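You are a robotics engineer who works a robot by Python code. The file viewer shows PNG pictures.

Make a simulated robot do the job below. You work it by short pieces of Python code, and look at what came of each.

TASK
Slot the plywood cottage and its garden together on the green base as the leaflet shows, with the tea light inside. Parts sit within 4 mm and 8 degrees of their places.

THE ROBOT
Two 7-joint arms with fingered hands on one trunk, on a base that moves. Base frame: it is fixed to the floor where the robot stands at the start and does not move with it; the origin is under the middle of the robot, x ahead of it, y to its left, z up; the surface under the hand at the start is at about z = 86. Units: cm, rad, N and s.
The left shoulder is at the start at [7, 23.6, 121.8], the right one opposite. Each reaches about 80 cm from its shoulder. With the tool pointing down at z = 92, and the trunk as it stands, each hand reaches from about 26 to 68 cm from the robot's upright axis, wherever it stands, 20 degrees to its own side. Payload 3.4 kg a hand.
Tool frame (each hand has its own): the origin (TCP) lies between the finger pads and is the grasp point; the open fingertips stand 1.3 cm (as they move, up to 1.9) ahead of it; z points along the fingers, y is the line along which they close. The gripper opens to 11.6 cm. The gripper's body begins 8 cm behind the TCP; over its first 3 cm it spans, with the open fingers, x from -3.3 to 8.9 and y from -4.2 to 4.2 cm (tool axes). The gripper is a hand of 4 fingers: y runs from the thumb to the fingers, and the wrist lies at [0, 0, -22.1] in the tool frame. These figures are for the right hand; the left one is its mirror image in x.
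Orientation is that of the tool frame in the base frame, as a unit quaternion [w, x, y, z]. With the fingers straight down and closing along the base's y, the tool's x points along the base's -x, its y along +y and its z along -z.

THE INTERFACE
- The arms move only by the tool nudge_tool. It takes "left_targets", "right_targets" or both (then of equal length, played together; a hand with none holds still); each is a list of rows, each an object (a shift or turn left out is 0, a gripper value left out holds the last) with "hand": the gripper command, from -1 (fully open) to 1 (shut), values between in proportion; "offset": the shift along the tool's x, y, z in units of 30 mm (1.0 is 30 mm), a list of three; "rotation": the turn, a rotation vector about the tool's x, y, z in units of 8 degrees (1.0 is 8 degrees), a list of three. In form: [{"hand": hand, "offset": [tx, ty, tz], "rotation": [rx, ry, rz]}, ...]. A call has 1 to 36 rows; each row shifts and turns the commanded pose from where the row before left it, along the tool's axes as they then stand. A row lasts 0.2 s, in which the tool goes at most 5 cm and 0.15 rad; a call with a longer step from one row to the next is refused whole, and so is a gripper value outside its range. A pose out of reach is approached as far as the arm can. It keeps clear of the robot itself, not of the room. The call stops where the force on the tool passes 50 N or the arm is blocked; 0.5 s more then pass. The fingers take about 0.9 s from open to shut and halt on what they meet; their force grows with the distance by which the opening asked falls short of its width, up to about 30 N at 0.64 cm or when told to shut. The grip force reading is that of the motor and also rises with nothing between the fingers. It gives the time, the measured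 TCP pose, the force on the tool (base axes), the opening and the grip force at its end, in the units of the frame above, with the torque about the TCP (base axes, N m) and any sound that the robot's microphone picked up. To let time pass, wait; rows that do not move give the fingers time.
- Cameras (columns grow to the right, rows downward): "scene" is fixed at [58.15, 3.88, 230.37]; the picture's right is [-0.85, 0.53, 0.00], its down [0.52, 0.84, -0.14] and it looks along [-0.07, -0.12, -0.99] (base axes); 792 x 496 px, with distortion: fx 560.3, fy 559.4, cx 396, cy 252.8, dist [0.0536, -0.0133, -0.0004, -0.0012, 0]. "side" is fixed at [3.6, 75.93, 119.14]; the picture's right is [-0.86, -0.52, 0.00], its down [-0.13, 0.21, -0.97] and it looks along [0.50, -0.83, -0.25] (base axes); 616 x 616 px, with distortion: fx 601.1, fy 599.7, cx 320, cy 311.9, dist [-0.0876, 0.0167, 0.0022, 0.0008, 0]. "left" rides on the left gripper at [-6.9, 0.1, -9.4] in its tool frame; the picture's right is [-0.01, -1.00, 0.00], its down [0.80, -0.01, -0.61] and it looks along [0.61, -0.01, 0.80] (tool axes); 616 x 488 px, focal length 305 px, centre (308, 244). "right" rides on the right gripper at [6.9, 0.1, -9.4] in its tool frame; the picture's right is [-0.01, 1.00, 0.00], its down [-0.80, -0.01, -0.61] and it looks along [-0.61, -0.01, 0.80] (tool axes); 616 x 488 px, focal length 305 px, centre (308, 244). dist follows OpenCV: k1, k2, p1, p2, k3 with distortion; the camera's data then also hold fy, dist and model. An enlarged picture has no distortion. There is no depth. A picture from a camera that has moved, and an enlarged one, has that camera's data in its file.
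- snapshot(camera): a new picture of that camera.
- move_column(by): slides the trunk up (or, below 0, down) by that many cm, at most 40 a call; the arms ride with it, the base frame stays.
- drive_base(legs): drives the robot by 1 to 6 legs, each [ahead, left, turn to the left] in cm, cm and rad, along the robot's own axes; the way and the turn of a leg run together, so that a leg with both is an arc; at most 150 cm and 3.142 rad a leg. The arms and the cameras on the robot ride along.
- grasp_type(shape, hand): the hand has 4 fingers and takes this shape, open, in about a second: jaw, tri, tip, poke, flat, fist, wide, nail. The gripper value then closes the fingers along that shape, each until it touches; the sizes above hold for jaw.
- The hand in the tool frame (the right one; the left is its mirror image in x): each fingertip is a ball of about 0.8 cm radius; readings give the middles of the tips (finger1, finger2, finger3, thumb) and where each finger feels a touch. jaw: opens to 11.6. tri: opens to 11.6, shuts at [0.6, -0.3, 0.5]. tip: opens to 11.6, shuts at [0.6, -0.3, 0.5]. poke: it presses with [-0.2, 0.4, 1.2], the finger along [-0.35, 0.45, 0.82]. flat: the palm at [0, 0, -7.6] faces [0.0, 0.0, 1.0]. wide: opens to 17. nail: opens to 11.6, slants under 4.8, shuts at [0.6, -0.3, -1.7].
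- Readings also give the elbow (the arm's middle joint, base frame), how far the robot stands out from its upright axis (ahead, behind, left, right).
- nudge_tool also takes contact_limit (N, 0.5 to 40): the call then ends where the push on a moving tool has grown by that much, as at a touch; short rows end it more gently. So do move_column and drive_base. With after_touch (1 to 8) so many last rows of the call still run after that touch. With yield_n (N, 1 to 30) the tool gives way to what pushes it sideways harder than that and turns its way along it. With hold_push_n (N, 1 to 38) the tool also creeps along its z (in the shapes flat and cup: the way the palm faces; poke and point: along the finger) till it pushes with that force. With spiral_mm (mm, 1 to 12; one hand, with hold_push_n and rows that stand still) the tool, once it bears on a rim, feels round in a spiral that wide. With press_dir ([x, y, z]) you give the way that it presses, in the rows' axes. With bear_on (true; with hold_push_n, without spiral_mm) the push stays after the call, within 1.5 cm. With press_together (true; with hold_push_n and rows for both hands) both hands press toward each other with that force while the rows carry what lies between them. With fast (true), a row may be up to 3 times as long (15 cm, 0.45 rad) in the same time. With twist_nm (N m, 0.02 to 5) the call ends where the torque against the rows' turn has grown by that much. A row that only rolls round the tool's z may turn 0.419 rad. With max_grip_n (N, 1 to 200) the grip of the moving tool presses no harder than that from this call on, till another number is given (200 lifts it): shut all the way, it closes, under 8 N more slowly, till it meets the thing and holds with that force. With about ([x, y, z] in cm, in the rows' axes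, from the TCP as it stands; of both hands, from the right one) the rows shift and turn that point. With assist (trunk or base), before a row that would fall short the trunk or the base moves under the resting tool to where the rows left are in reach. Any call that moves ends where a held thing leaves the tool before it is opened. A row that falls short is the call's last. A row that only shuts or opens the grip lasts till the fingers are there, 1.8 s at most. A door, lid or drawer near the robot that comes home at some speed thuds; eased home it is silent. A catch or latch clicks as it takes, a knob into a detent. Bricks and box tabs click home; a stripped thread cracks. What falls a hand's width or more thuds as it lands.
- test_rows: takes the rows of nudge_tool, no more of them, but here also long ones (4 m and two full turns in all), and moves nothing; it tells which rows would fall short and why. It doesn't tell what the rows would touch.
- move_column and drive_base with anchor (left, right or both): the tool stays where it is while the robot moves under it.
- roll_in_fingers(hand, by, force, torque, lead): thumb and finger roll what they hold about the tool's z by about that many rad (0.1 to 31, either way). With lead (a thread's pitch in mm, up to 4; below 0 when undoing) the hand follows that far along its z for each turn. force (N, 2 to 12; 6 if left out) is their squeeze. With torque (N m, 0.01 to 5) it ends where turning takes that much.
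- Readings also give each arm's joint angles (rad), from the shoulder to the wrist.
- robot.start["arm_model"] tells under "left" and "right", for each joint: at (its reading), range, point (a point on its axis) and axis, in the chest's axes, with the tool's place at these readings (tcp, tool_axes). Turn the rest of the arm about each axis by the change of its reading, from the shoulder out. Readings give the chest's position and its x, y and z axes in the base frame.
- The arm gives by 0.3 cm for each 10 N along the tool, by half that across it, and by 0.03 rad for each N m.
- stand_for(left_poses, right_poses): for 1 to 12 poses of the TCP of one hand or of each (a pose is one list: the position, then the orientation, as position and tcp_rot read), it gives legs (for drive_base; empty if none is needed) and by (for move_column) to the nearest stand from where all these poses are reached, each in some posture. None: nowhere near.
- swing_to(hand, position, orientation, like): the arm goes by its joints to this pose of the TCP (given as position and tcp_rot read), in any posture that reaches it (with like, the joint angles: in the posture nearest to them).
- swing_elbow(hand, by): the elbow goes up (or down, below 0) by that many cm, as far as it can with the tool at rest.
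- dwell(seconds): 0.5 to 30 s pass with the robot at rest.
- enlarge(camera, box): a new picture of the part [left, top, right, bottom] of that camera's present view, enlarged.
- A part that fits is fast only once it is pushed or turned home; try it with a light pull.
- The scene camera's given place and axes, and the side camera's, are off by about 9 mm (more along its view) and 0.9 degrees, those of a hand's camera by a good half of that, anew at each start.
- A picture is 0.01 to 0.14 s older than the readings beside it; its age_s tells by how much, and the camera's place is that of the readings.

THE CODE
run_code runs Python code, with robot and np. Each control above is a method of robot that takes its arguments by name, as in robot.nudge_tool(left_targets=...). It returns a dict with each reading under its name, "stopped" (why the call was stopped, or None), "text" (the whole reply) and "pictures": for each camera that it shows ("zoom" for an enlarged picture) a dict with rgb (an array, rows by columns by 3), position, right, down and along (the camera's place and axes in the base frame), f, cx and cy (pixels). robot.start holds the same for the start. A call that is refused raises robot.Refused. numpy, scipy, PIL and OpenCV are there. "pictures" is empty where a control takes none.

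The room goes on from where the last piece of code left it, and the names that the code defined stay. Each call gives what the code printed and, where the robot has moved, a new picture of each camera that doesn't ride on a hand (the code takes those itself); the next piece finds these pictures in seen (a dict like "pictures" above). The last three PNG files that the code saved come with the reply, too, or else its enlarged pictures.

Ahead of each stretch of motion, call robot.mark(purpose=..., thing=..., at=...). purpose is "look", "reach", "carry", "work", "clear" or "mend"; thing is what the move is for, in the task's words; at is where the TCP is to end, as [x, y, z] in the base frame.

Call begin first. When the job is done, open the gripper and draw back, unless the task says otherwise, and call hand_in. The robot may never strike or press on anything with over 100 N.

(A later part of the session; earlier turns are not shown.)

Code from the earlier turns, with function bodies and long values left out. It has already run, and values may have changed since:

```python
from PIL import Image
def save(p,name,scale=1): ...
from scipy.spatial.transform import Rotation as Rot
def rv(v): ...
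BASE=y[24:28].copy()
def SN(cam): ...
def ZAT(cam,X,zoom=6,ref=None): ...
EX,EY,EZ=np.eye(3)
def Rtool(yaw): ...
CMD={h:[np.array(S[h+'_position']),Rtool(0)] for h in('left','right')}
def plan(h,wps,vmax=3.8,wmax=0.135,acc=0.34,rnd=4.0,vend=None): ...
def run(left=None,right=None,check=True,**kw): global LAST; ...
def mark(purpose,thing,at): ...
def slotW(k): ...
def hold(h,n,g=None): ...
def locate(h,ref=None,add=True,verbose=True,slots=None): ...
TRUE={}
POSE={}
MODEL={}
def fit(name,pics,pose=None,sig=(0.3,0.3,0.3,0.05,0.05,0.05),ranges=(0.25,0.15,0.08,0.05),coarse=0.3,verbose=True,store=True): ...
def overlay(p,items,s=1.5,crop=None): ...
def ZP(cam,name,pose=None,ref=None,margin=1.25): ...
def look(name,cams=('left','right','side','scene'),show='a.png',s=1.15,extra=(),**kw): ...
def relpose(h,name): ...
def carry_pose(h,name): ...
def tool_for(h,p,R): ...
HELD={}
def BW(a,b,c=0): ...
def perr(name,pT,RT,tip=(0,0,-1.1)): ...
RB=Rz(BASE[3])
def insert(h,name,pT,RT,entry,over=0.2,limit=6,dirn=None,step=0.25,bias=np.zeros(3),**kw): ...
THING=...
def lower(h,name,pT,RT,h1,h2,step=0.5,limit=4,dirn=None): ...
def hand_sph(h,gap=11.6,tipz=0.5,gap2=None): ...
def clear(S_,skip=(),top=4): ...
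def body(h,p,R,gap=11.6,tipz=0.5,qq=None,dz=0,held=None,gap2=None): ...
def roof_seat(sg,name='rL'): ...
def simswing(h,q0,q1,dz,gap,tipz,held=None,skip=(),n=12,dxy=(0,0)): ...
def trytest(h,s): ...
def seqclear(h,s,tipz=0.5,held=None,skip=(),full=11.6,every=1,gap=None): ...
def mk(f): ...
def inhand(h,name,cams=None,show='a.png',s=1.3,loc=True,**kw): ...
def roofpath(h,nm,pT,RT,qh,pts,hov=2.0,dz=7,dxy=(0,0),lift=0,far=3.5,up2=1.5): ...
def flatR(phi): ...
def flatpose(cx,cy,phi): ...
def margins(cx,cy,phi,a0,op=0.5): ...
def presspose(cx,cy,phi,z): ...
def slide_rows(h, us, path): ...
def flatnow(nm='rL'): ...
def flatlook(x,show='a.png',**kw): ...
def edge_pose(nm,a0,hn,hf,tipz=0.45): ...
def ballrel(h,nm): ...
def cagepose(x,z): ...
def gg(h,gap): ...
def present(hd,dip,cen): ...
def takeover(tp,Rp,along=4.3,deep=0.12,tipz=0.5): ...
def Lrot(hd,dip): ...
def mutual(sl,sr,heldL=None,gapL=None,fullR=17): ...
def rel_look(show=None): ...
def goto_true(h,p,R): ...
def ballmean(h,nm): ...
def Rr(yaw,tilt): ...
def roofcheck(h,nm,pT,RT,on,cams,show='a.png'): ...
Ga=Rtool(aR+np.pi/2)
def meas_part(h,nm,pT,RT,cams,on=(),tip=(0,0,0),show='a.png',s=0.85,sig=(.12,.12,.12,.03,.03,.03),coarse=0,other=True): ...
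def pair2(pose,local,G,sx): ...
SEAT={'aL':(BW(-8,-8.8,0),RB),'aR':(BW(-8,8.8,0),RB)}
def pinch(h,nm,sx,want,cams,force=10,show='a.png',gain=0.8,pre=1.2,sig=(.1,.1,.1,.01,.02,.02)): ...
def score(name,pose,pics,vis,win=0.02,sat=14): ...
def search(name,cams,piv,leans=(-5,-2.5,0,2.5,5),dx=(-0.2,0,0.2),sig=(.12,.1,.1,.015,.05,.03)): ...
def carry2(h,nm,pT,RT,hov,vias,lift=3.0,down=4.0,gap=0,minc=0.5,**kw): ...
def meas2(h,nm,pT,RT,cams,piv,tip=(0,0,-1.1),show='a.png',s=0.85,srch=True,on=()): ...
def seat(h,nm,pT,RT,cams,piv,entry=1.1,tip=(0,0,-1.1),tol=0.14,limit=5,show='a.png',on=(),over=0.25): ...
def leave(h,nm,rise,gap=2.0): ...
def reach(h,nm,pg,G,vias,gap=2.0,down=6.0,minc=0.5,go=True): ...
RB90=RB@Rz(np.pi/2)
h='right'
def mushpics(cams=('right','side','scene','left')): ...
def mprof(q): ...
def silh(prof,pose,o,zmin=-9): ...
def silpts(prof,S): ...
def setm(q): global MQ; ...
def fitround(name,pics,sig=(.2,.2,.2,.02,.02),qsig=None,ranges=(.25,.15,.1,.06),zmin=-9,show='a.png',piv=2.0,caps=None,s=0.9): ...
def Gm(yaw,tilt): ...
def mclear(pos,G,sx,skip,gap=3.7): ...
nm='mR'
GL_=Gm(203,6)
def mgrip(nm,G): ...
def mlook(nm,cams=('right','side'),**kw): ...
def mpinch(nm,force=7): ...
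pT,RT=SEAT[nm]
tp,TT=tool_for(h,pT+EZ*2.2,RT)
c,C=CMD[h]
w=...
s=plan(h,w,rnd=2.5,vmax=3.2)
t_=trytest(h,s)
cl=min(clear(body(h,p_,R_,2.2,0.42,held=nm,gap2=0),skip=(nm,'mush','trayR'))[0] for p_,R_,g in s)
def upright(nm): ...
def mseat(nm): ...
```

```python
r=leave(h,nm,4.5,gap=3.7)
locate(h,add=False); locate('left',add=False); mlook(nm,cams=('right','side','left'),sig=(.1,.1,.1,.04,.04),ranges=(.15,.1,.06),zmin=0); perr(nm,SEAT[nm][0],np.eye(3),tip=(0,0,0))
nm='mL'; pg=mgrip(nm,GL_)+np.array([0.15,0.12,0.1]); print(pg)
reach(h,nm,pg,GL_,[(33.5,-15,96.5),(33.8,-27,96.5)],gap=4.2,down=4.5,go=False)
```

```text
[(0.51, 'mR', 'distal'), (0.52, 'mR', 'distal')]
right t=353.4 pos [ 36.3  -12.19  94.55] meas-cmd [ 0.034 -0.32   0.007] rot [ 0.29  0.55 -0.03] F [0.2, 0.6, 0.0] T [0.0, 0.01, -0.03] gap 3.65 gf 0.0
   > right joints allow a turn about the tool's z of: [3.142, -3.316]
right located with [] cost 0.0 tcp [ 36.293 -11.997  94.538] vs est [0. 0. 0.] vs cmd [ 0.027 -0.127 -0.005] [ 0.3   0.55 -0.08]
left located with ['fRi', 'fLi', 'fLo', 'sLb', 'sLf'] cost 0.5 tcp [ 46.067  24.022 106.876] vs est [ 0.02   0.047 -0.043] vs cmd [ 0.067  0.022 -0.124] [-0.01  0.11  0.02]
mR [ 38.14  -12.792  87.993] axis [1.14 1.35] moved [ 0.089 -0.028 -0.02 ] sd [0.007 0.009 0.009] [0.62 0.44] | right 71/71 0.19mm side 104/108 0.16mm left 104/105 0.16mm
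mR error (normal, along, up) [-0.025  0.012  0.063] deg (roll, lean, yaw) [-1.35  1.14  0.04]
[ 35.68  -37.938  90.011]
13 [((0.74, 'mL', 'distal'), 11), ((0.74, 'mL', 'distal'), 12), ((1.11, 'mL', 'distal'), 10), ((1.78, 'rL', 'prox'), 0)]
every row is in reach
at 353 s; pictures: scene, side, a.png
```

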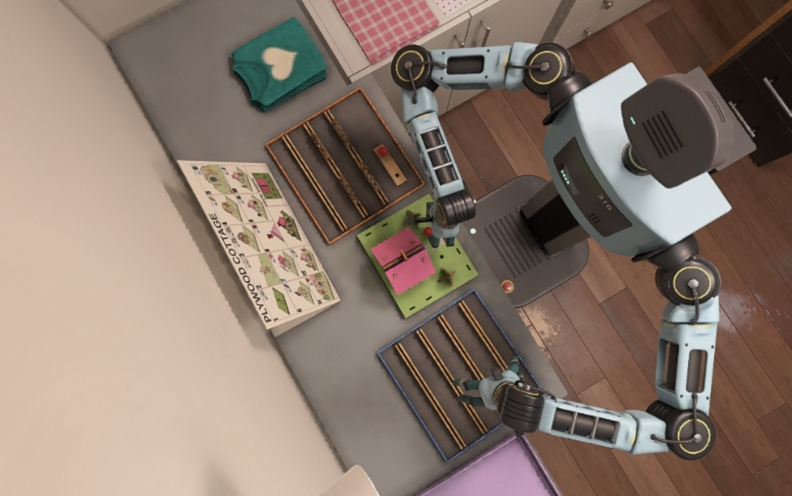

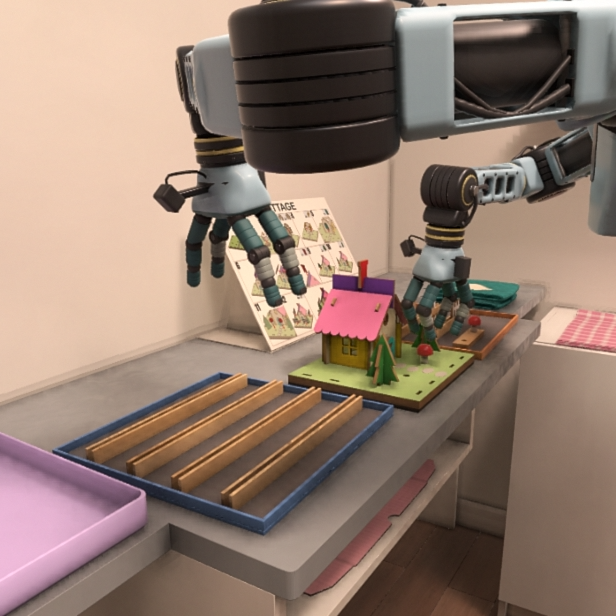

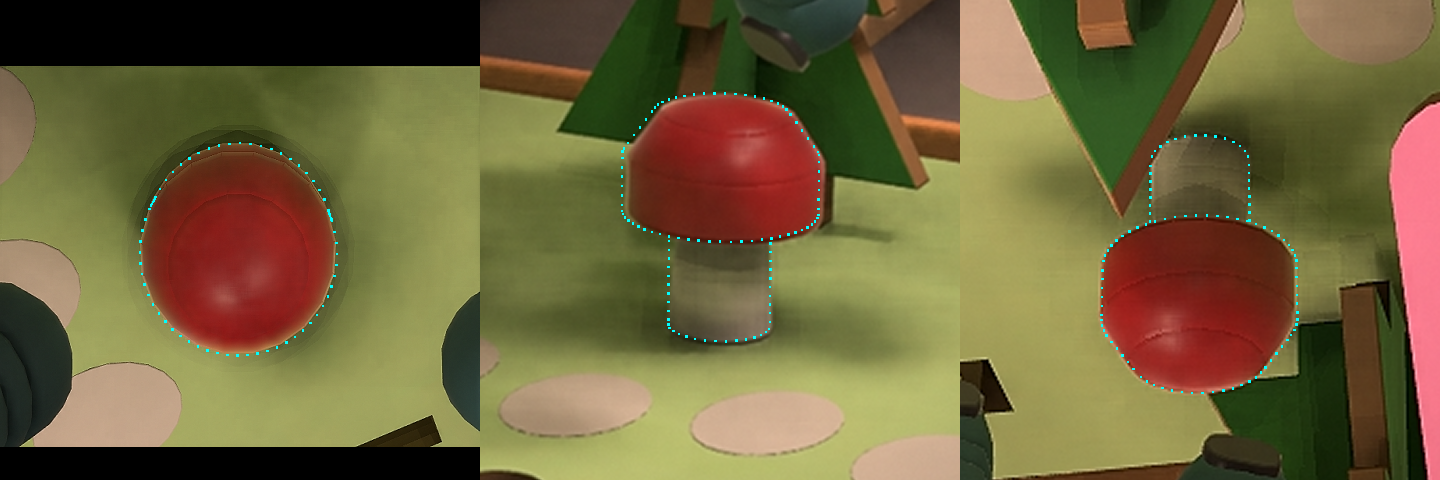

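```python
r=reach(h,nm,pg,GL_,[(33.5,-15,96.5),(33.8,-27,96.5)],gap=4.2,down=4.5)
locate(h,add=False); mlook(nm,sig=(.15,.15,.05,.004,.004),zmin=-0.0005,show='c.png'); ballrel(h,nm)
t,T=TRUE[h]; e=t+T@np.array([1.9,0,0.42])-POSE[nm][0]-EZ*2.0
if np.linalg.norm(e)<0.5: r=mpinch(nm)
save(SN('right'),'b.png',1.5)
```

```text
13 [((0.74, 'mL', 'distal'), 11), ((0.74, 'mL', 'distal'), 12), ((1.11, 'mL', 'distal'), 10), ((1.78, 'rL', 'prox'), 0)]
every row is in reach
right t=356.5 pos [ 35.51 -38.22  89.71] meas-cmd [-0.17  -0.282 -0.301] rot [ 0.32  0.57 -0.33] F [0.5, -1.0, 0.2] T [0.0, -0.01, 0.0] gap 4.22 gf 0.2
   > right joints allow a turn about the tool's z of: [4.363, -1.571]
right located with [] cost 0.0 tcp [ 35.521 -38.153  89.749] vs est [0. 0. 0.] vs cmd [-0.159 -0.215 -0.261] [ 0.25  0.5  -0.27]
mL [ 37.423 -37.385  87.594] axis [-0.07 -0.06] moved [ 0.111 -0.085 -0.097] sd [0.008 0.008 0.012] [0.23 0.23] | right 71/71 0.06mm side 32/57 0.35mm
balls in panel frame [[0.95, -2.71, 1.92], [-2.5, -4.22, 1.43], [-4.8, 1.29, 1.56], [-1.23, 2.64, 1.92]]
grip point error [-0.12 -0.02 -0.08]
right t=358.0 pos [ 35.48 -38.26  89.89] meas-cmd [-0.309 -0.339 -0.19 ] rot [ 0.22  0.43 -0.23] F [0.0, -0.2, 0.7] T [0.0, 0.04, -0.02] gap 1.98 gf 0.1
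   > right joints allow a turn about the tool's z of: [4.363, -1.571]
right t=358.9 pos [ 35.48 -38.26  89.89] meas-cmd [-0.309 -0.339 -0.19 ] rot [ 0.22  0.43 -0.23] F [-0.1, -0.8, -0.1] T [-0.01, 0.03, 0.01] gap 1.66 gf 7.1
   > left_mean force: [-0.01, 0.09, -0.08]
   > right_mean force: [-0.05, -0.38, 0.3]
   > right_touch: [[1.76, 1.28, 0.35], -, -, [1.88, -1.31, 0.39]]
   > right joints allow a turn about the tool's z of: [4.363, -1.571]
[[1.87, 1.93, 0.36], [-1.91, 0.33, 0.34], [-1.83, -0.9, 0.25], [1.83, -1.86, 0.42]]
mL [ 37.353 -37.383  87.631] axis [-0.21 -0.82] moved [-0.075 -0.024  0.037] sd [0.007 0.009 0.014] [1.17 0.68] | right 52/52 0.05mm side 58/63 0.25mm
balls in panel frame [[0.69, -1.78, 2.1], [-3.4, -1.77, 1.77], [-3.81, -0.61, 1.86], [-0.81, 1.7, 2.02]]
at 359 s; pictures: scene, side, c.png, a.png, b.png
```

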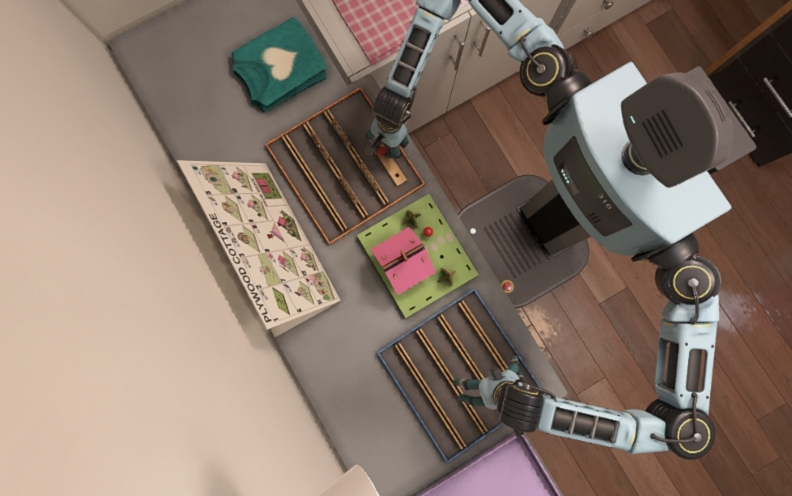

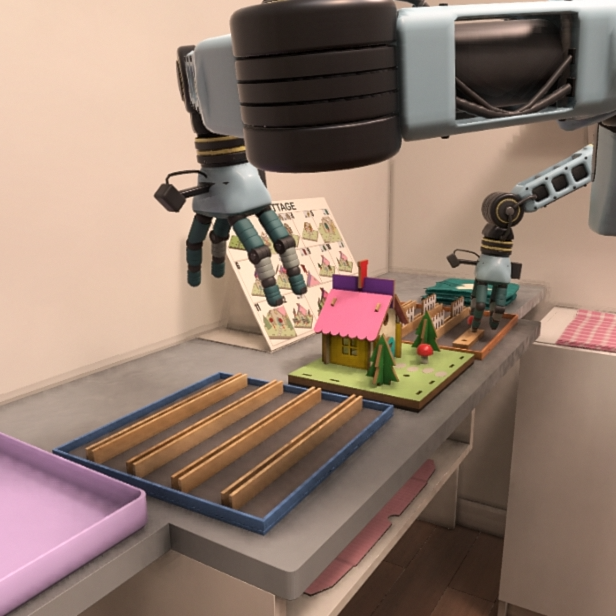

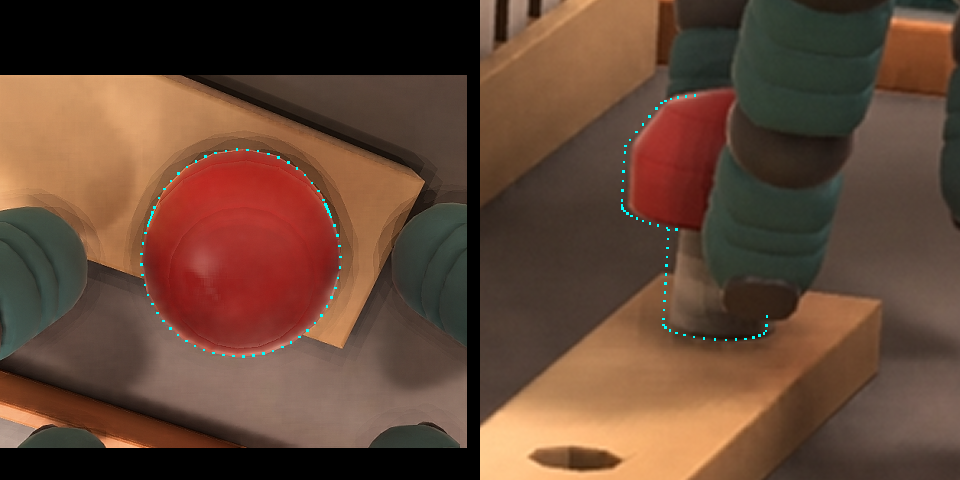

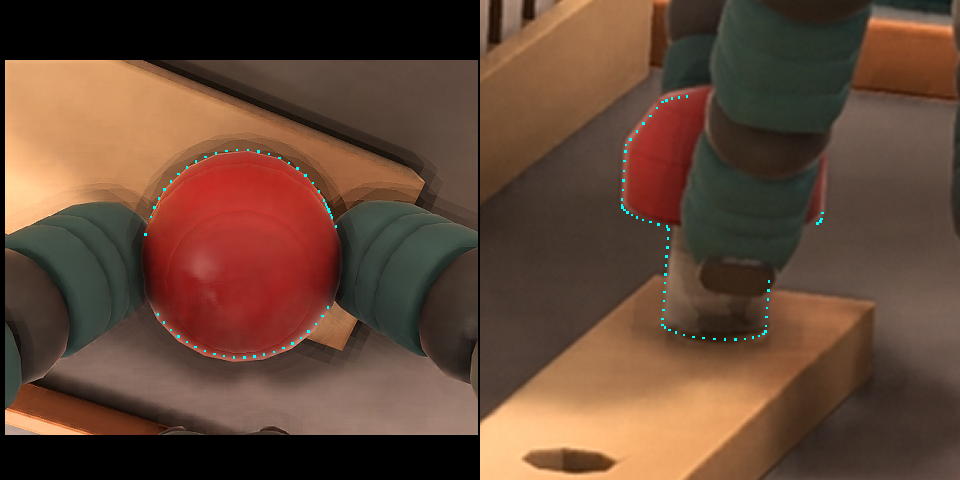

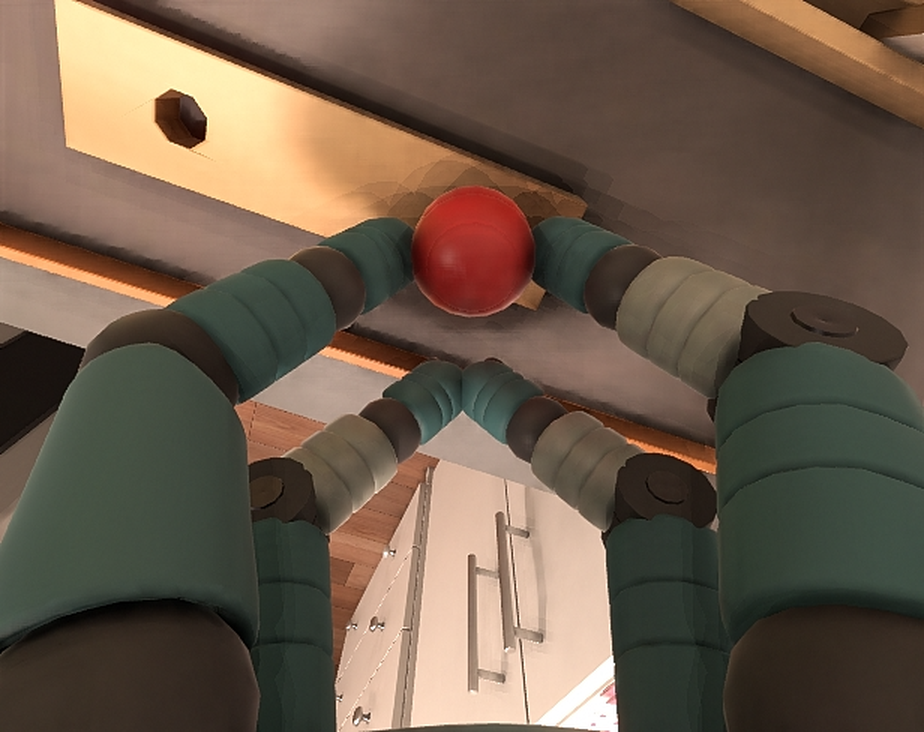

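```python
pT=SEAT[nm][0]; RT=np.eye(3); POSE[nm]=(POSE[nm][0],np.eye(3)); HELD[h]=relpose(h,nm)
tp,TT=tool_for(h,pT+EZ*2.1,RT); c,C=CMD[h]
w=[(c+EZ*4.5,C,None),(np.array([34.3,-28,96.5]),None,None),(np.array([34.2,-11,97]),TT,None),(tp+EZ*3.5,TT,None),(tp+EZ*0.25,TT,None),(tp,TT,None)]
s=plan(h,w,rnd=2.5,vmax=3.4); t_=trytest(h,s); print(t_[:300])
cl=sorted((clear(body(h,p_,R_,2.2,0.42,held=nm,gap2=0),skip=(nm,'mush','trayR'))[0],i) for i,(p_,R_,g) in enumerate(s)); print(len(s),cl[:5])
if 'every row' in t_ and cl[0][0][0]>0.7:
    mark('carry',THING[nm],tp); r=run(**{h:s}); old=HELD[h]
    locate(h,add=False); locate('left',add=False); carry_pose(h,nm); mlook(nm,cams=('right','side','left','scene'),sig=(.1,.1,.1,.04,.04),ranges=(.2,.15,.1,.06)); HELD[h]=relpose(h,nm); perr(nm,pT,RT,tip=(0,0,-1.1)); ballrel(h,nm)
    save(ZAT('side',POSE[nm][0]),'b.png',1.5)
```

```text
every row is in reach
right fingertips at the last pose, as now bent (base frame): [[38.9, -7.7, 92.0], [34.8, -7.7, 91.8], [34.3, -6.5, 91.8], [37.5, -4.2, 92.1]]
16 [((0.98, 'base', 'held'), 15), ((1.25, 'table', 'held'), 0), ((1.31, 'base', 'held'), 14), ((1.53, 'rR', 'prox'), 12), ((1.55, 'ridge', 'prox'), 13)]
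right t=362.9 pos [36.33 -6.72 92.32] meas-cmd [-0.035 -0.346  0.025] rot [ 0.13  0.51 -0.27] F [-1.2, -0.4, 0.2] T [-0.03, 0.0, -0.01] gap 1.61 gf 6.9
   > right_touch: [[1.84, 1.27, 0.37], -, -, [1.93, -1.42, 0.38]]
   > right joints allow a turn about the tool's z of: [4.189, -2.618]
right located with ['fRi'] cost 0.4 tcp [36.35  -6.552 92.286] vs est [-0.02   0.059 -0.026] vs cmd [-0.015 -0.178 -0.009] [ 0.17  0.49 -0.28]
left located with ['fLi', 'fLo', 'sLb', 'sLf'] cost 0.4 tcp [ 46.055  24.029 106.889] vs est [ 0.035  0.045 -0.02 ] vs cmd [ 0.055  0.029 -0.111] [0.02 0.11 0.04]
mL [38.155 -5.835 90.167] axis [0.82 0.9 ] moved [ 0.022 -0.014  0.159] sd [0.005 0.008 0.009] [0.87 0.44] | right 53/53 0.12mm side 80/82 0.11mm left 41/42 0.06mm scene 25/38 0.34mm
mL error (normal, along, up) [-0.037 -0.249  2.238] deg (roll, lean, yaw) [-0.9   0.82 -0.28]
balls in panel frame [[0.69, -1.61, 1.87], [-3.42, -1.77, 1.52], [-3.86, -0.72, 1.62], [-0.84, 1.68, 1.91]]
at 363 s; pictures: scene, side, a.png, b.png
```

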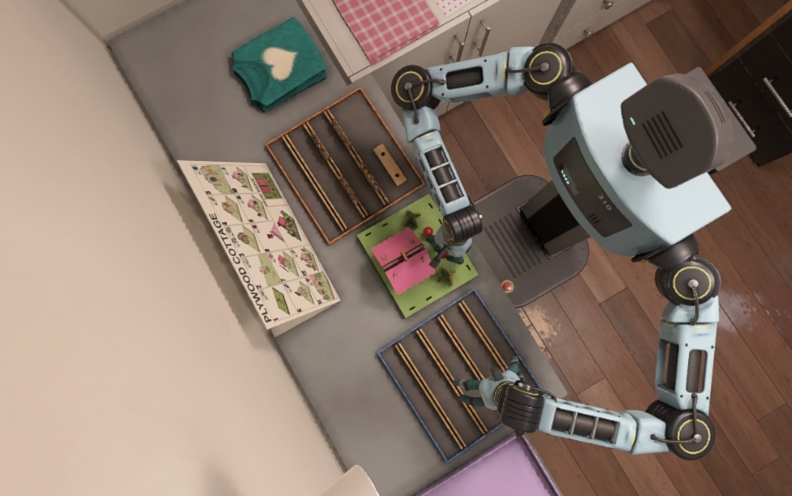

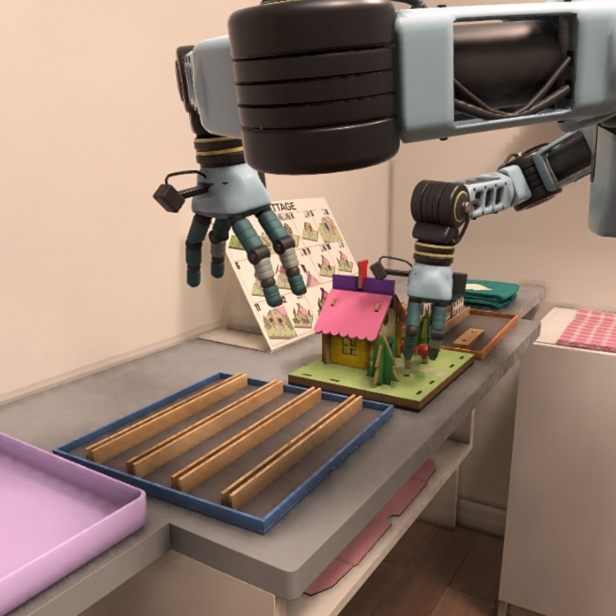

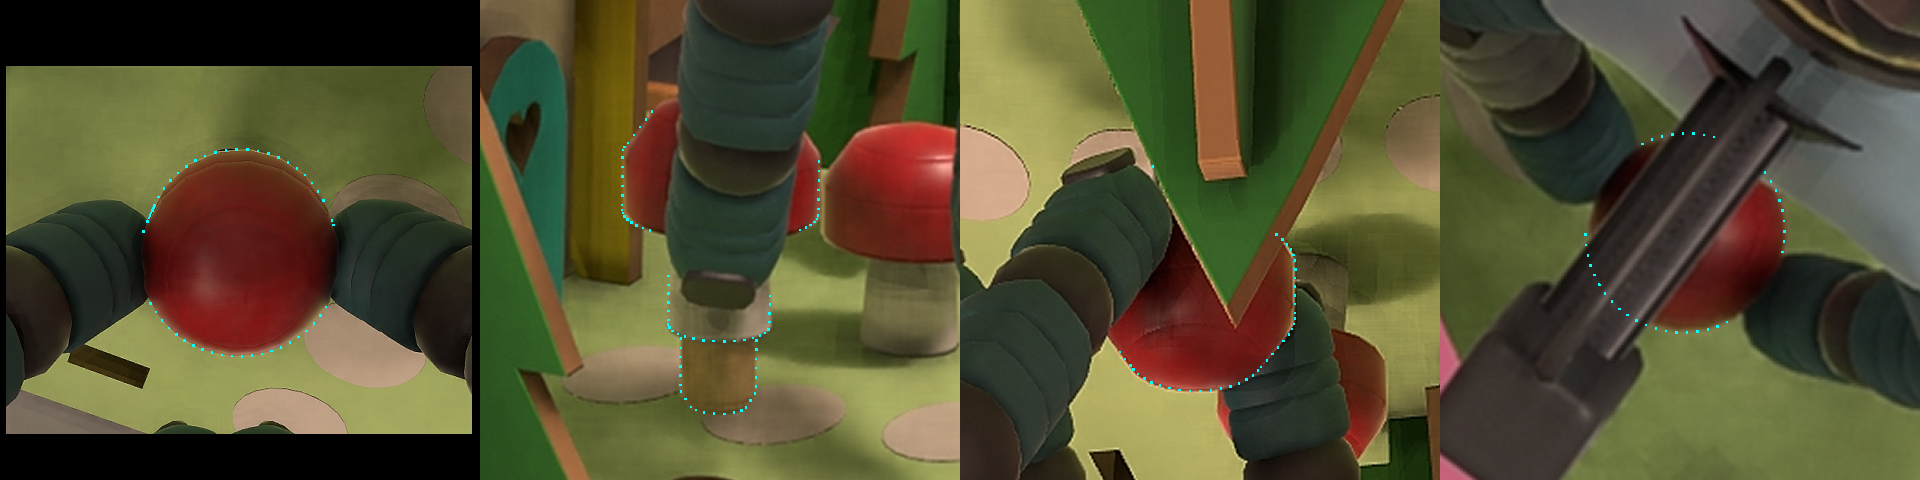

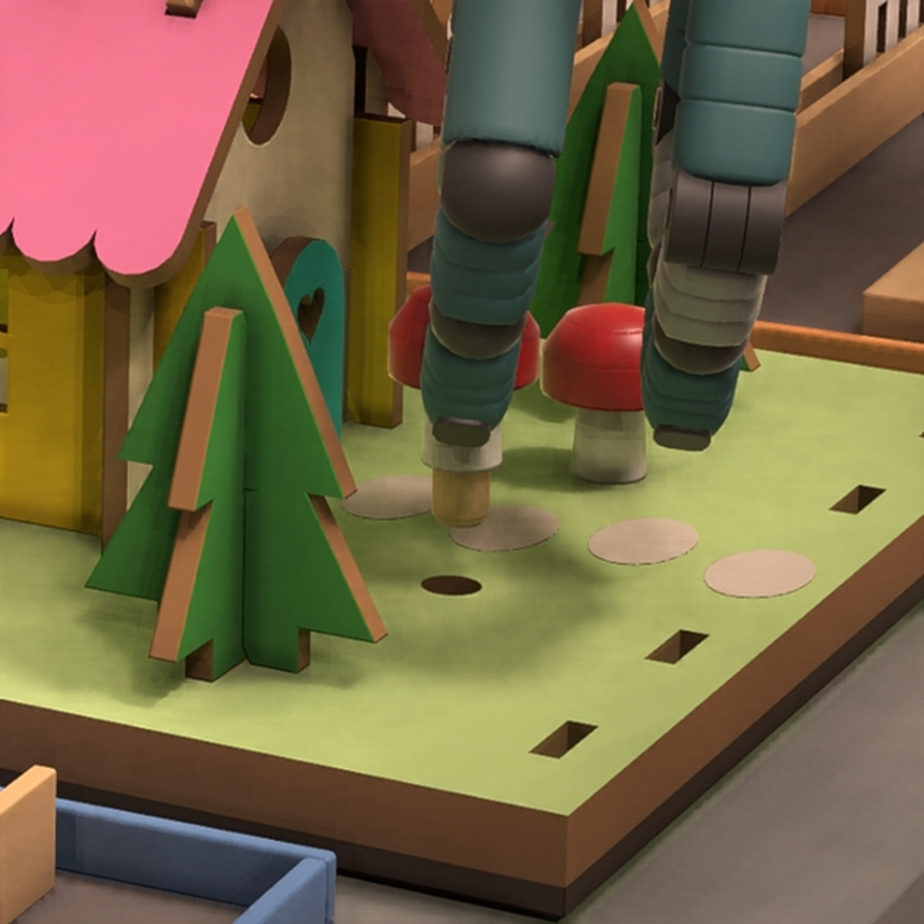

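```python
def upright(nm):
    R=POSE[nm][1]; a=np.cross(R[:,2],EZ); return rv(a)@R if np.linalg.norm(a)>np.radians(2) else R
def mseat(nm):
    pT=SEAT[nm][0]; RT=upright(nm)
    r=lower(h,nm,pT,RT,1.7,1.35,step=0.25,limit=3)
    locate(h,add=False,verbose=False); locate('left',add=False,verbose=False); carry_pose(h,nm); mlook(nm,cams=('right','side','left'),sig=(.1,.1,.1,.02,.02),ranges=(.15,.1,.06),show=None); HELD[h]=relpose(h,nm); e,a=perr(nm,pT,np.eye(3),tip=(0,0,-1.1))
    if r['stopped'] or np.hypot(*e[:2])>0.25: return r
    r=insert(h,nm,pT,upright(nm),1.3,over=0.25,limit=4,step=0.22)
    locate(h,add=False,verbose=False); locate('left',add=False,verbose=False); carry_pose(h,nm); mlook(nm,cams=('right','side','left'),sig=(.1,.1,.1,.03,.03),ranges=(.15,.1,.06),zmin=0); HELD[h]=relpose(h,nm); perr(nm,pT,np.eye(3),tip=(0,0,0)); return r
r=mseat(nm); save(ZAT('side',POSE[nm][0]),'b.png',1.5)
```

```text
right t=364.1 pos [36.46 -6.35 91.52] meas-cmd [ 0.054 -0.228  0.113] rot [ 0.37  0.44 -0.26] F [-0.1, -0.1, 0.1] T [-0.02, 0.02, -0.01] gap 1.61 gf 7.3
   > right_touch: [[1.78, 1.34, 0.36], -, -, [1.85, -1.28, 0.35]]
   > right joints allow a turn about the tool's z of: [4.189, -2.618]
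mL [38.295 -5.536 89.402] axis [0.53 0.74] moved [ 0.006  0.    -0.019] sd [0.005 0.008 0.008] [0.75 0.45] | right 51/51 0.06mm side 81/82 0.12mm left 32/35 0.05mm
mL error (normal, along, up) [0.11  0.054 1.472] deg (roll, lean, yaw) [-0.74  0.53 -0.18]
right t=366.9 pos [36.24 -6.42 90.01] meas-cmd [-0.044 -0.227  0.325] rot [ 0.51  0.34 -0.24] F [-0.8, -0.3, 2.5] T [-0.01, -0.04, -0.01] gap 1.61 gf 7.4
STOPPED: stopped in row 10 (right hand): the force on the tool changed by as much as was asked; the commanded pose now lies on the row's line, as far along as the tool got
   > right_touch: [[1.84, 1.32, 0.48], -, -, [1.87, -1.29, 0.35]]
   > right joints allow a turn about the tool's z of: [4.189, -2.618]
   > stopped in row 10 (right hand): the force on the tool changed by as much as was asked; the commanded pose now lies on the row's line, as far along as the tool got
mL [38.174 -5.575 87.955] axis [0.6  0.58] moved [-0.     0.006  0.121] sd [0.007 0.008 0.012] [1.1  0.68] | right 54/54 0.09mm side 52/54 0.14mm left 10/10 0.21mm
mL error (normal, along, up) [-0.002  0.029  0.025] deg (roll, lean, yaw) [-0.58  0.6  -0.19]
at 367 s; pictures: scene, side, a.png, b.png
```

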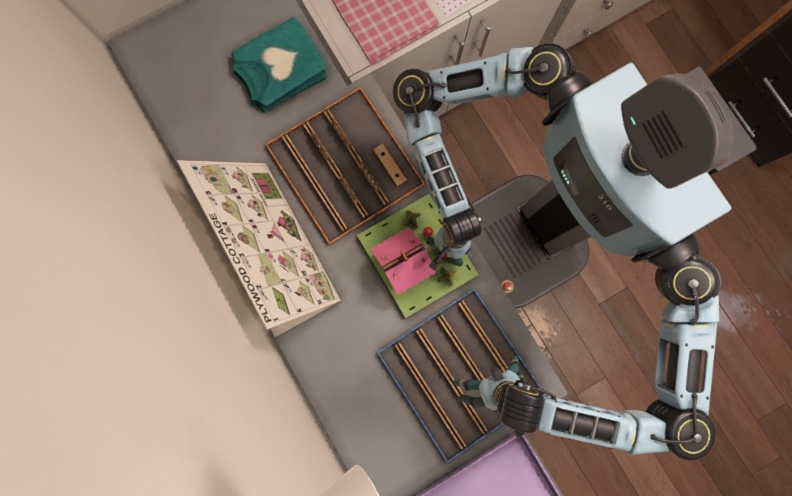

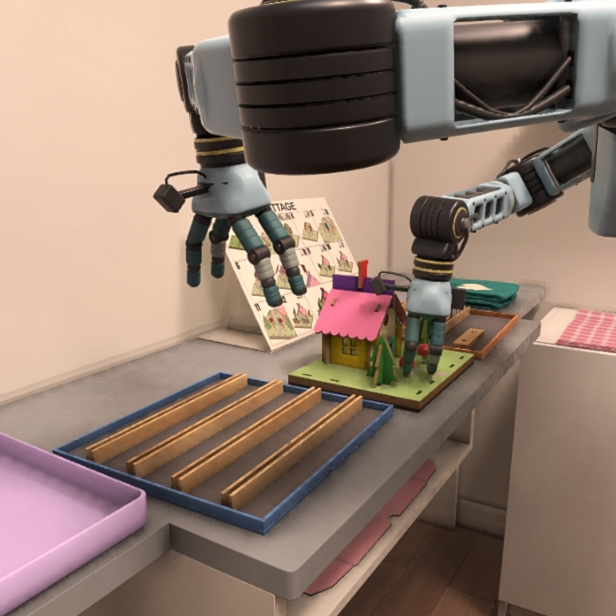

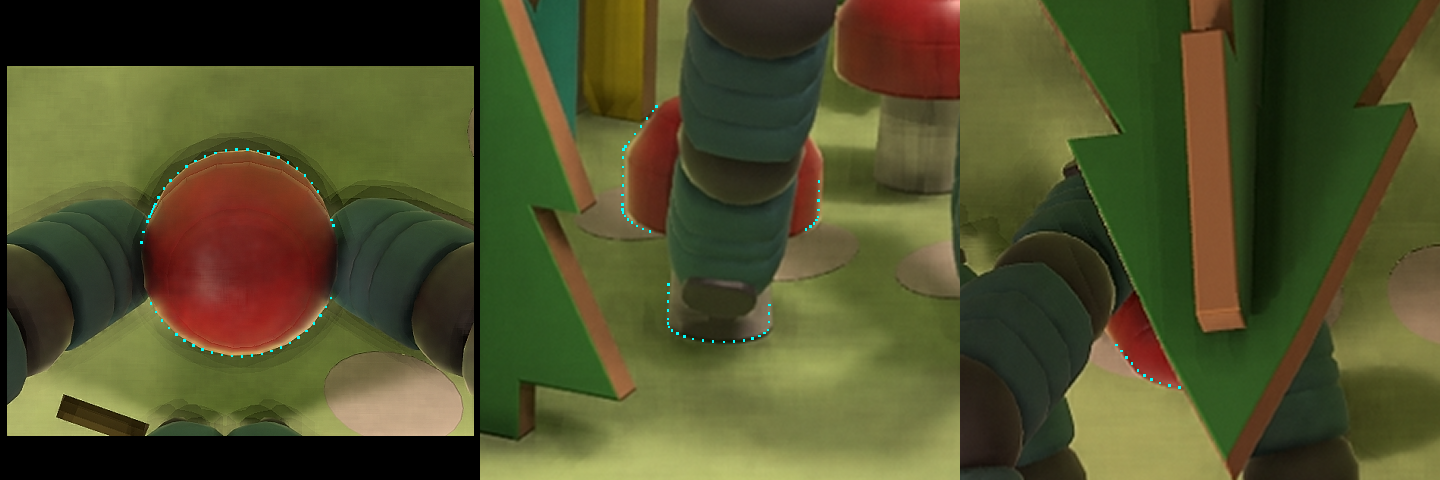

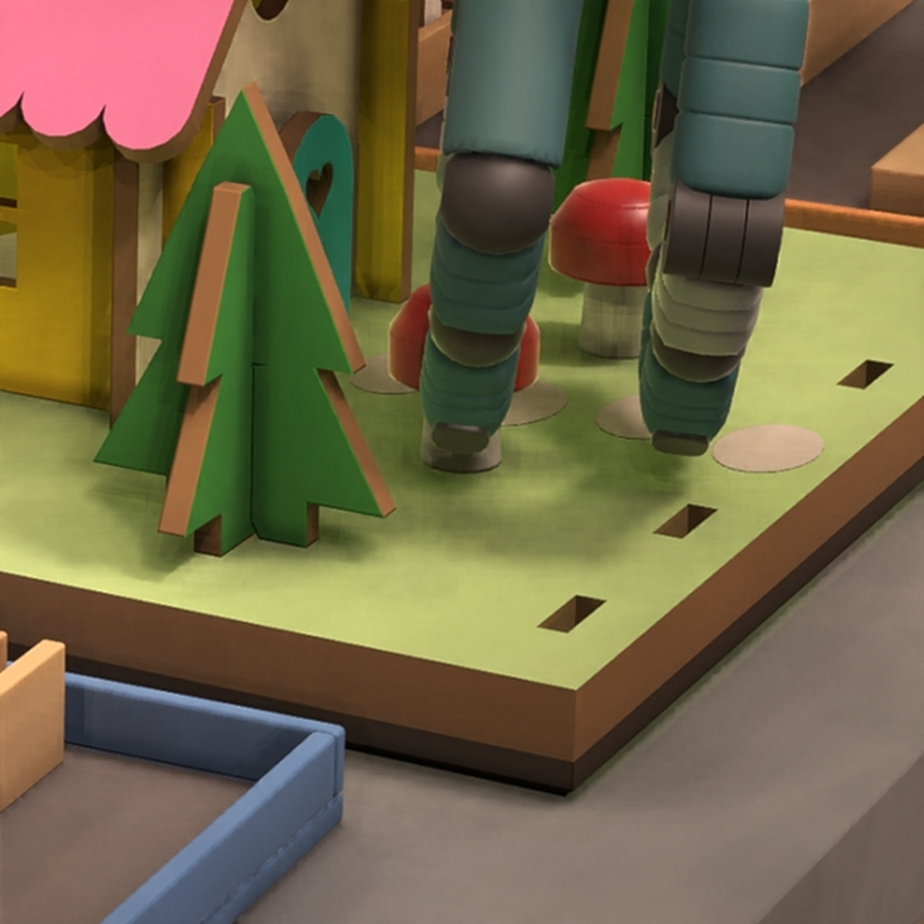

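```python
print([p.round(2).tolist() for p in MODEL['f1'].polys])
ims=[]
for k in('f1','f2','f3','f4'):
    pics=[p for p in (ZP(c_,k) for c_ in('side','scene')) if p is not None]
    print(k,np.degrees(Rot.from_matrix(POSE[k][1]).as_rotvec()).round(2))
    fit(k,pics,sig=(.08,.4,.03,.004,.03,.006),coarse=0.6)
    ims.append([overlay(p,[k],0.75) for p in pics])
I=Image.new('RGB',(594*4,462+375))
for j,a in enumerate(ims):
    for i,im in enumerate(a): I.paste(im,(j*594,i*462))
I.save('a.png')
```

```text
[[[-4.0, 0.0], [-3.3, 0.0], [-3.3, -0.85], [-3.15, -1.1], [-1.85, -1.1], [-1.7, -0.85], [-1.7, 0.0], [1.7, 0.0], [1.7, -0.85], [1.85, -1.1], [3.15, -1.1], [3.3, -0.85], [3.3, 0.0], [4.0, 0.0], [4.0, 3.38], [3.5, 3.98], [3.0, 3.38], [3.0, 2.78], [2.25, 2.78], [2.25, 3.38], [1.75, 3.98], [1.25, 3.38], [1.25, 2.78], [0.5, 2.78], [0.5, 3.38], [0.0, 3.98], [-0.5, 3.38], [-0.5, 2.78], [-1.25, 2.78], [-1.25, 3.38], [-1.75, 3.98], [-2.25, 3.38], [-2.25, 2.78], [-3.0, 2.78], [-3.0, 3.38], [-3.5, 3.98], [-4.0, 3.38]], [[-3.0, 0.78], [-2.25, 0.78], [-2.25, 2.08], [-3.0, 2.08]], [[-1.25, 0.78], [-0.5, 0.78], [-0.5, 2.08], [-1.25, 2.08]], [[0.5, 0.78], [1.25, 0.78], [1.25, 2.08], [0.5, 2.08]], [[2.25, 0.78], [3.0, 0.78], [3.0, 2.08], [2.25, 2.08]]]
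f1 [0.   0.   2.25]
f1 pos [ 50.162 -32.832  87.665] moved [ 0.001  0.017 -0.015] [-0.01 -0.42  0.03] sd [0.014 0.024 0.023] [0.22 0.52 0.21] | side 7/7 0.07mm scene 171/205 0.11mm
f2 [0.   0.   2.25]
f2 pos [ 43.654 -33.089  87.68 ] moved [-0.005  0.01   0.   ] [ 0.   -0.18  0.01] sd [0.021 0.026 0.03 ] [0.23 0.69 0.23] | scene 205/236 0.11mm
f3 [0.   0.   2.25]
f3 pos [ 50.678 -46.836  87.68 ] moved [-0.018  0.033  0.   ] [0.01 0.15 0.02] sd [0.019 0.028 0.03 ] [0.23 0.64 0.21] | scene 222/252 0.08mm
f4 [0.   0.   2.25]
f4 pos [ 44.194 -47.086  87.664] moved [-0.007  0.034 -0.016] [-0.01  0.14 -0.02] sd [0.01  0.023 0.019] [0.21 0.44 0.15] | side 61/170 0.11mm scene 222/252 0.10mm
at 367 s; pictures: none, as the robot has not moved
```

```python
FS={'fR':(BW(-14.2,-7,0),RB),'fL':(BW(-14.2,7,0),RB),'sR':(BW(1.3,-11.2,0),RB90),'sL':(BW(1.3,11.2,0),RB90)}
for k in('fRi','fRo','fLi','fLo','sRf','sRb','sLf','sLb'): print(k,slotW(k).round(2),end='; ')
print()
POSE['mL']=(SEAT['mL'][0],np.eye(3))
for k,(p,R) in FS.items():
    for yaw in((90,270) if k[0]=='f' else (0,180)):
        G=Rtool(np.radians(yaw))
        for hh in((2.45,3.2) if k[0]=='f' else (2.45,3.0,3.2,3.35)):
            q=p+EZ*(hh+0.42)
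            print(k,yaw,hh,[min(clear(body('right',q+EZ*dz,G,gap,0.42),skip=('base',),top=1)[0] for dz in(0,0.5,1,2,3,5,7)) for gap in(0.1,1.0,1.6)])
S_=hand_sph('right',0.1,0.42); print(S_[S_[:,4]<2][-15:].round(2))
print(POSE['rR'][0],POSE['rR'][1].round(3),MODEL['rR'].polys[0].min(0),MODEL['rR'].polys[0].max(0))
for k in('rR','rL'):
    P=POSE[k][0]+MODEL[k].pts@POSE[k][1].T; i=np.argmax(abs(P[:,1]-BASE[1])); print(k,P[i]-BASE)
```

```text
fRi [ 33.66 -13.7   87.93]; fRo [ 33.66 -18.7   87.93]; fLi [33.68 -4.7  87.93]; fLo [33.68  0.3  87.93]; sRf [ 46.65 -20.42  87.93]; sRb [ 51.65 -20.42  87.93]; sLf [46.69  1.98 87.93]; sLb [51.69  1.98 87.93]; 
fR 90 2.45 [(0.38, 'bL', 'prox'), (0.11, 'bL', 'prox'), (-0.06, 'bL', 'prox')]
fR 90 3.2 [(0.68, 'bL', 'prox'), (0.41, 'bL', 'prox'), (0.24, 'bL', 'prox')]
fR 270 2.45 [(0.38, 'bL', 'prox'), (0.11, 'bL', 'prox'), (-0.06, 'bL', 'prox')]
fR 270 3.2 [(0.68, 'bL', 'prox'), (0.41, 'bL', 'prox'), (0.24, 'bL', 'prox')]
fL 90 2.45 [(0.44, 'bR', 'prox'), (0.17, 'bR', 'prox'), (0.0, 'bR', 'prox')]
fL 90 3.2 [(0.74, 'bR', 'prox'), (0.47, 'bR', 'prox'), (0.31, 'bR', 'prox')]
fL 270 2.45 [(0.44, 'bR', 'prox'), (0.17, 'bR', 'prox'), (0.0, 'bR', 'prox')]
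fL 270 3.2 [(0.74, 'bR', 'prox'), (0.47, 'bR', 'prox'), (0.31, 'bR', 'prox')]
sR 0 2.45 [(-0.27, 'rR', 'prox'), (-0.45, 'rR', 'prox'), (-0.55, 'rR', 'prox')]
sR 0 3.0 [(0.12, 'rR', 'prox'), (-0.06, 'rR', 'prox'), (-0.17, 'rR', 'distal')]
sR 0 3.2 [(0.26, 'rR', 'prox'), (0.08, 'rR', 'prox'), (-0.06, 'rR', 'distal')]
sR 0 3.35 [(0.37, 'rR', 'prox'), (0.19, 'rR', 'prox'), (0.04, 'rR', 'distal')]
sR 180 2.45 [(-0.27, 'rR', 'prox'), (-0.45, 'rR', 'prox'), (-0.55, 'rR', 'prox')]
sR 180 3.0 [(0.12, 'rR', 'prox'), (-0.06, 'rR', 'prox'), (-0.17, 'rR', 'distal')]
sR 180 3.2 [(0.26, 'rR', 'prox'), (0.08, 'rR', 'prox'), (-0.06, 'rR', 'distal')]
sR 180 3.35 [(0.37, 'rR', 'prox'), (0.19, 'rR', 'prox'), (0.04, 'rR', 'distal')]
sL 0 2.45 [(-0.21, 'rL', 'prox'), (-0.4, 'rL', 'prox'), (-0.5, 'rL', 'prox')]
sL 0 3.0 [(0.17, 'rL', 'prox'), (-0.01, 'rL', 'prox'), (-0.11, 'rL', 'prox')]
sL 0 3.2 [(0.32, 'rL', 'prox'), (0.13, 'rL', 'prox'), (0.0, 'rL', 'distal')]
sL 0 3.35 [(0.42, 'rL', 'prox'), (0.24, 'rL', 'prox'), (0.1, 'rL', 'distal')]
sL 180 2.45 [(-0.21, 'rL', 'prox'), (-0.4, 'rL', 'prox'), (-0.5, 'rL', 'prox')]
sL 180 3.0 [(0.17, 'rL', 'prox'), (-0.01, 'rL', 'prox'), (-0.11, 'rL', 'prox')]
sL 180 3.2 [(0.32, 'rL', 'prox'), (0.13, 'rL', 'prox'), (0.0, 'rL', 'distal')]
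sL 180 3.35 [(0.42, 'rL', 'prox'), (0.24, 'rL', 'prox'), (0.1, 'rL', 'distal')]
[[ 1.9   2.9  -8.05  1.25  0.  ]
 [ 1.9   3.07 -7.17  1.25  0.  ]
 [ 1.9   3.25 -6.28  1.25  0.  ]
 [ 1.9   3.42 -5.4   1.25  0.  ]
 [ 1.9   3.6  -4.52  1.25  0.  ]
 [ 1.9   3.77 -3.64  1.25  0.  ]
 [ 1.9   3.77 -3.64  1.1   1.  ]
 [ 1.9   3.41 -3.13  1.07  1.  ]
 [ 1.9   3.04 -2.62  1.03  1.  ]
 [ 1.9   2.68 -2.11  1.    1.  ]
 [ 1.9   2.31 -1.61  0.96  1.  ]
 [ 1.9   1.95 -1.1   0.92  1.  ]
 [ 1.9   1.58 -0.59  0.89  1.  ]
 [ 1.9   1.22 -0.09  0.86  1.  ]
 [ 1.9   0.85  0.42  0.82  1.  ]]
[47.802 -9.859 99.478] [[ 0.001  1.     0.001]
 [ 0.707 -0.001 -0.707]
 [-0.707  0.001 -0.707]] [-5.6  0. ] [5.6  8.48]
Traceback (most recent call last):
  File "code173", line 14, in <module>
    P=POSE[k][0]+MODEL[k].pts@POSE[k][1].T; i=np.argmax(abs(P[:,1]-BASE[1])); print(k,P[i]-BASE)
                                                                                      ~~~~^~~~~
ValueError: operands could not be broadcast together with shapes (3,) (4,)
at 367 s; pictures: none, as the robot has not moved
```

```python
for k in('fR','fL'):
    p,R=FS[k]; G=Rtool(np.radians(90)); sg=1 if k=='fR' else -1
    for sh in(-1.75,1.2,1.75):
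        for hh in(2.45,2.9):
            q=p+EZ*(hh+0.42)+R[:,1]*sh*sg
            print(k,'inward',sh,hh,[min(clear(body('right',q+EZ*dz,G,gap,0.42),skip=('base',),top=1)[0] for dz in(0,0.5,1,2,3,5,7)) for gap in(0.1,1.0,1.6)])
```

```text
fR inward -1.75 2.45 [(1.07, 'bL', 'prox'), (0.88, 'bL', 'prox'), (0.78, 'aL', 'prox')]
fR inward -1.75 2.9 [(1.2, 'bL', 'prox'), (1.0, 'bL', 'prox'), (0.89, 'bL', 'prox')]
fR inward 1.2 2.45 [(0.57, 'bL', 'prox'), (0.33, 'bL', 'prox'), (0.19, 'bL', 'prox')]
fR inward 1.2 2.9 [(0.73, 'bL', 'prox'), (0.49, 'bL', 'prox'), (0.35, 'bL', 'prox')]
fR inward 1.75 2.45 [(0.87, 'bL', 'prox'), (0.67, 'bL', 'prox'), (0.49, 'mR', 'distal')]
fR inward 1.75 2.9 [(1.01, 'bL', 'prox'), (0.8, 'bL', 'prox'), (0.68, 'bL', 'prox')]
fL inward -1.75 2.45 [(1.07, 'bR', 'prox'), (0.88, 'bR', 'prox'), (0.77, 'bR', 'prox')]
fL inward -1.75 2.9 [(1.2, 'bR', 'prox'), (1.0, 'bR', 'prox'), (0.88, 'bR', 'prox')]
fL inward 1.2 2.45 [(0.65, 'bR', 'prox'), (0.41, 'bR', 'prox'), (0.27, 'bR', 'prox')]
fL inward 1.2 2.9 [(0.81, 'bR', 'prox'), (0.57, 'bR', 'prox'), (0.43, 'bR', 'prox')]
fL inward 1.75 2.45 [(0.95, 'bR', 'prox'), (0.71, 'mL', 'distal'), (0.51, 'mL', 'distal')]
fL inward 1.75 2.9 [(1.1, 'bR', 'prox'), (0.89, 'bR', 'prox'), (0.77, 'bR', 'prox')]
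at 367 s; pictures: none, as the robot has not moved
```

```python
carry_pose('right','mL'); r=leave(h,'mL',4.5,gap=3.7)
locate(h,add=False); locate('left',add=False); mlook('mL',cams=('right','side','left'),sig=(.1,.1,.1,.04,.04),ranges=(.15,.1,.06),zmin=0,show='c.png'); perr('mL',SEAT['mL'][0],np.eye(3),tip=(0,0,0))
nm='f2'; SEAT['f2']=FS['fR']; SEAT['f4']=FS['fL']; SEAT['f1']=FS['sR']; SEAT['f3']=FS['sL']
THING.update(f2='right front fence',f4='left front fence',f1='right side fence',f3='left side fence')
WF=(0,-1.65,2.5); pg=pair2(POSE[nm],WF,Ga,0)+np.array([0.15,0.12,0.2]); print(pg)
r=reach(h,nm,pg,Ga,[((33.6,-10,97),Gm(195,5)),((35,-25,97.5),Gm(135,2))],gap=2.0,down=4.5,minc=0.45)
if r:
    locate(h,add=False); look(nm,cams=('right','side'),sig=(.1,.1,.05,.005,.03,.02),coarse=0.3,show='a.png'); ballrel(h,nm); save(SN('right'),'b.png',1.5)
```

```text
[(0.52, 'mL', 'distal'), (0.52, 'mL', 'distal')]
right t=369.3 pos [36.46 -6.46 94.33] meas-cmd [ 0.104 -0.147 -0.081] rot [ 0.37  0.44 -0.26] F [0.6, -0.7, -0.6] T [-0.01, -0.03, 0.01] gap 3.79 gf 0.1
   > right joints allow a turn about the tool's z of: [4.014, -2.618]
right located with [] cost 0.0 tcp [36.445 -6.392 94.304] vs est [0. 0. 0.] vs cmd [ 0.09  -0.079 -0.107] [ 0.33  0.38 -0.23]
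left located with ['fLi', 'fLo', 'sLb', 'sLf'] cost 0.4 tcp [ 46.053  24.032 106.887] vs est [ 0.034  0.048 -0.017] vs cmd [ 0.053  0.032 -0.113] [0.02 0.11 0.04]
mL [38.188 -5.576 87.972] axis [-0.04  1.26] moved [-0.008  0.023  0.016] sd [0.006 0.01  0.01 ] [0.83 0.69] | right 70/71 0.28mm side 97/108 0.19mm left 25/25 0.12mm
mL error (normal, along, up) [0.013 0.028 0.042] deg (roll, lean, yaw) [-1.26 -0.04 -0.2 ]
[ 43.862 -34.619  90.8  ]
20 [((0.57, 'f2', 'distal'), 19), ((0.58, 'f2', 'distal'), 18), ((0.63, 'f2', 'distal'), 17), ((1.69, 'rR', 'prox'), 0)]
every row is in reach
right t=374.2 pos [ 43.73 -34.77  90.72] meas-cmd [-0.132 -0.151 -0.08 ] rot [ 0.31  0.65 -0.14] F [1.2, -0.6, -0.1] T [-0.02, 0.01, -0.01] gap 1.96 gf 0.2
   > right joints allow a turn about the tool's z of: [2.443, -3.491]
right located with ['fLi', 'sRf'] cost 0.1 tcp [ 43.712 -34.745  90.64 ] vs est [-0.014 -0.006 -0.038] vs cmd [-0.15  -0.126 -0.16 ] [ 0.26  0.69 -0.15]
f2 pos [ 43.684 -33.099  87.658] moved [ 0.027 -0.011 -0.022] [-0.01 -0.1   0.07] sd [0.009 0.018 0.013] [0.22 0.34 0.15] | right 198/200 0.12mm side 110/117 0.15mm
balls in panel frame [[-1.81, -3.55, 2.55], [-1.83, 0.24, 2.51], [1.79, 0.26, 2.5], [1.73, -3.57, 2.44]]
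at 374 s; pictures: scene, side, c.png, a.png, b.png
```

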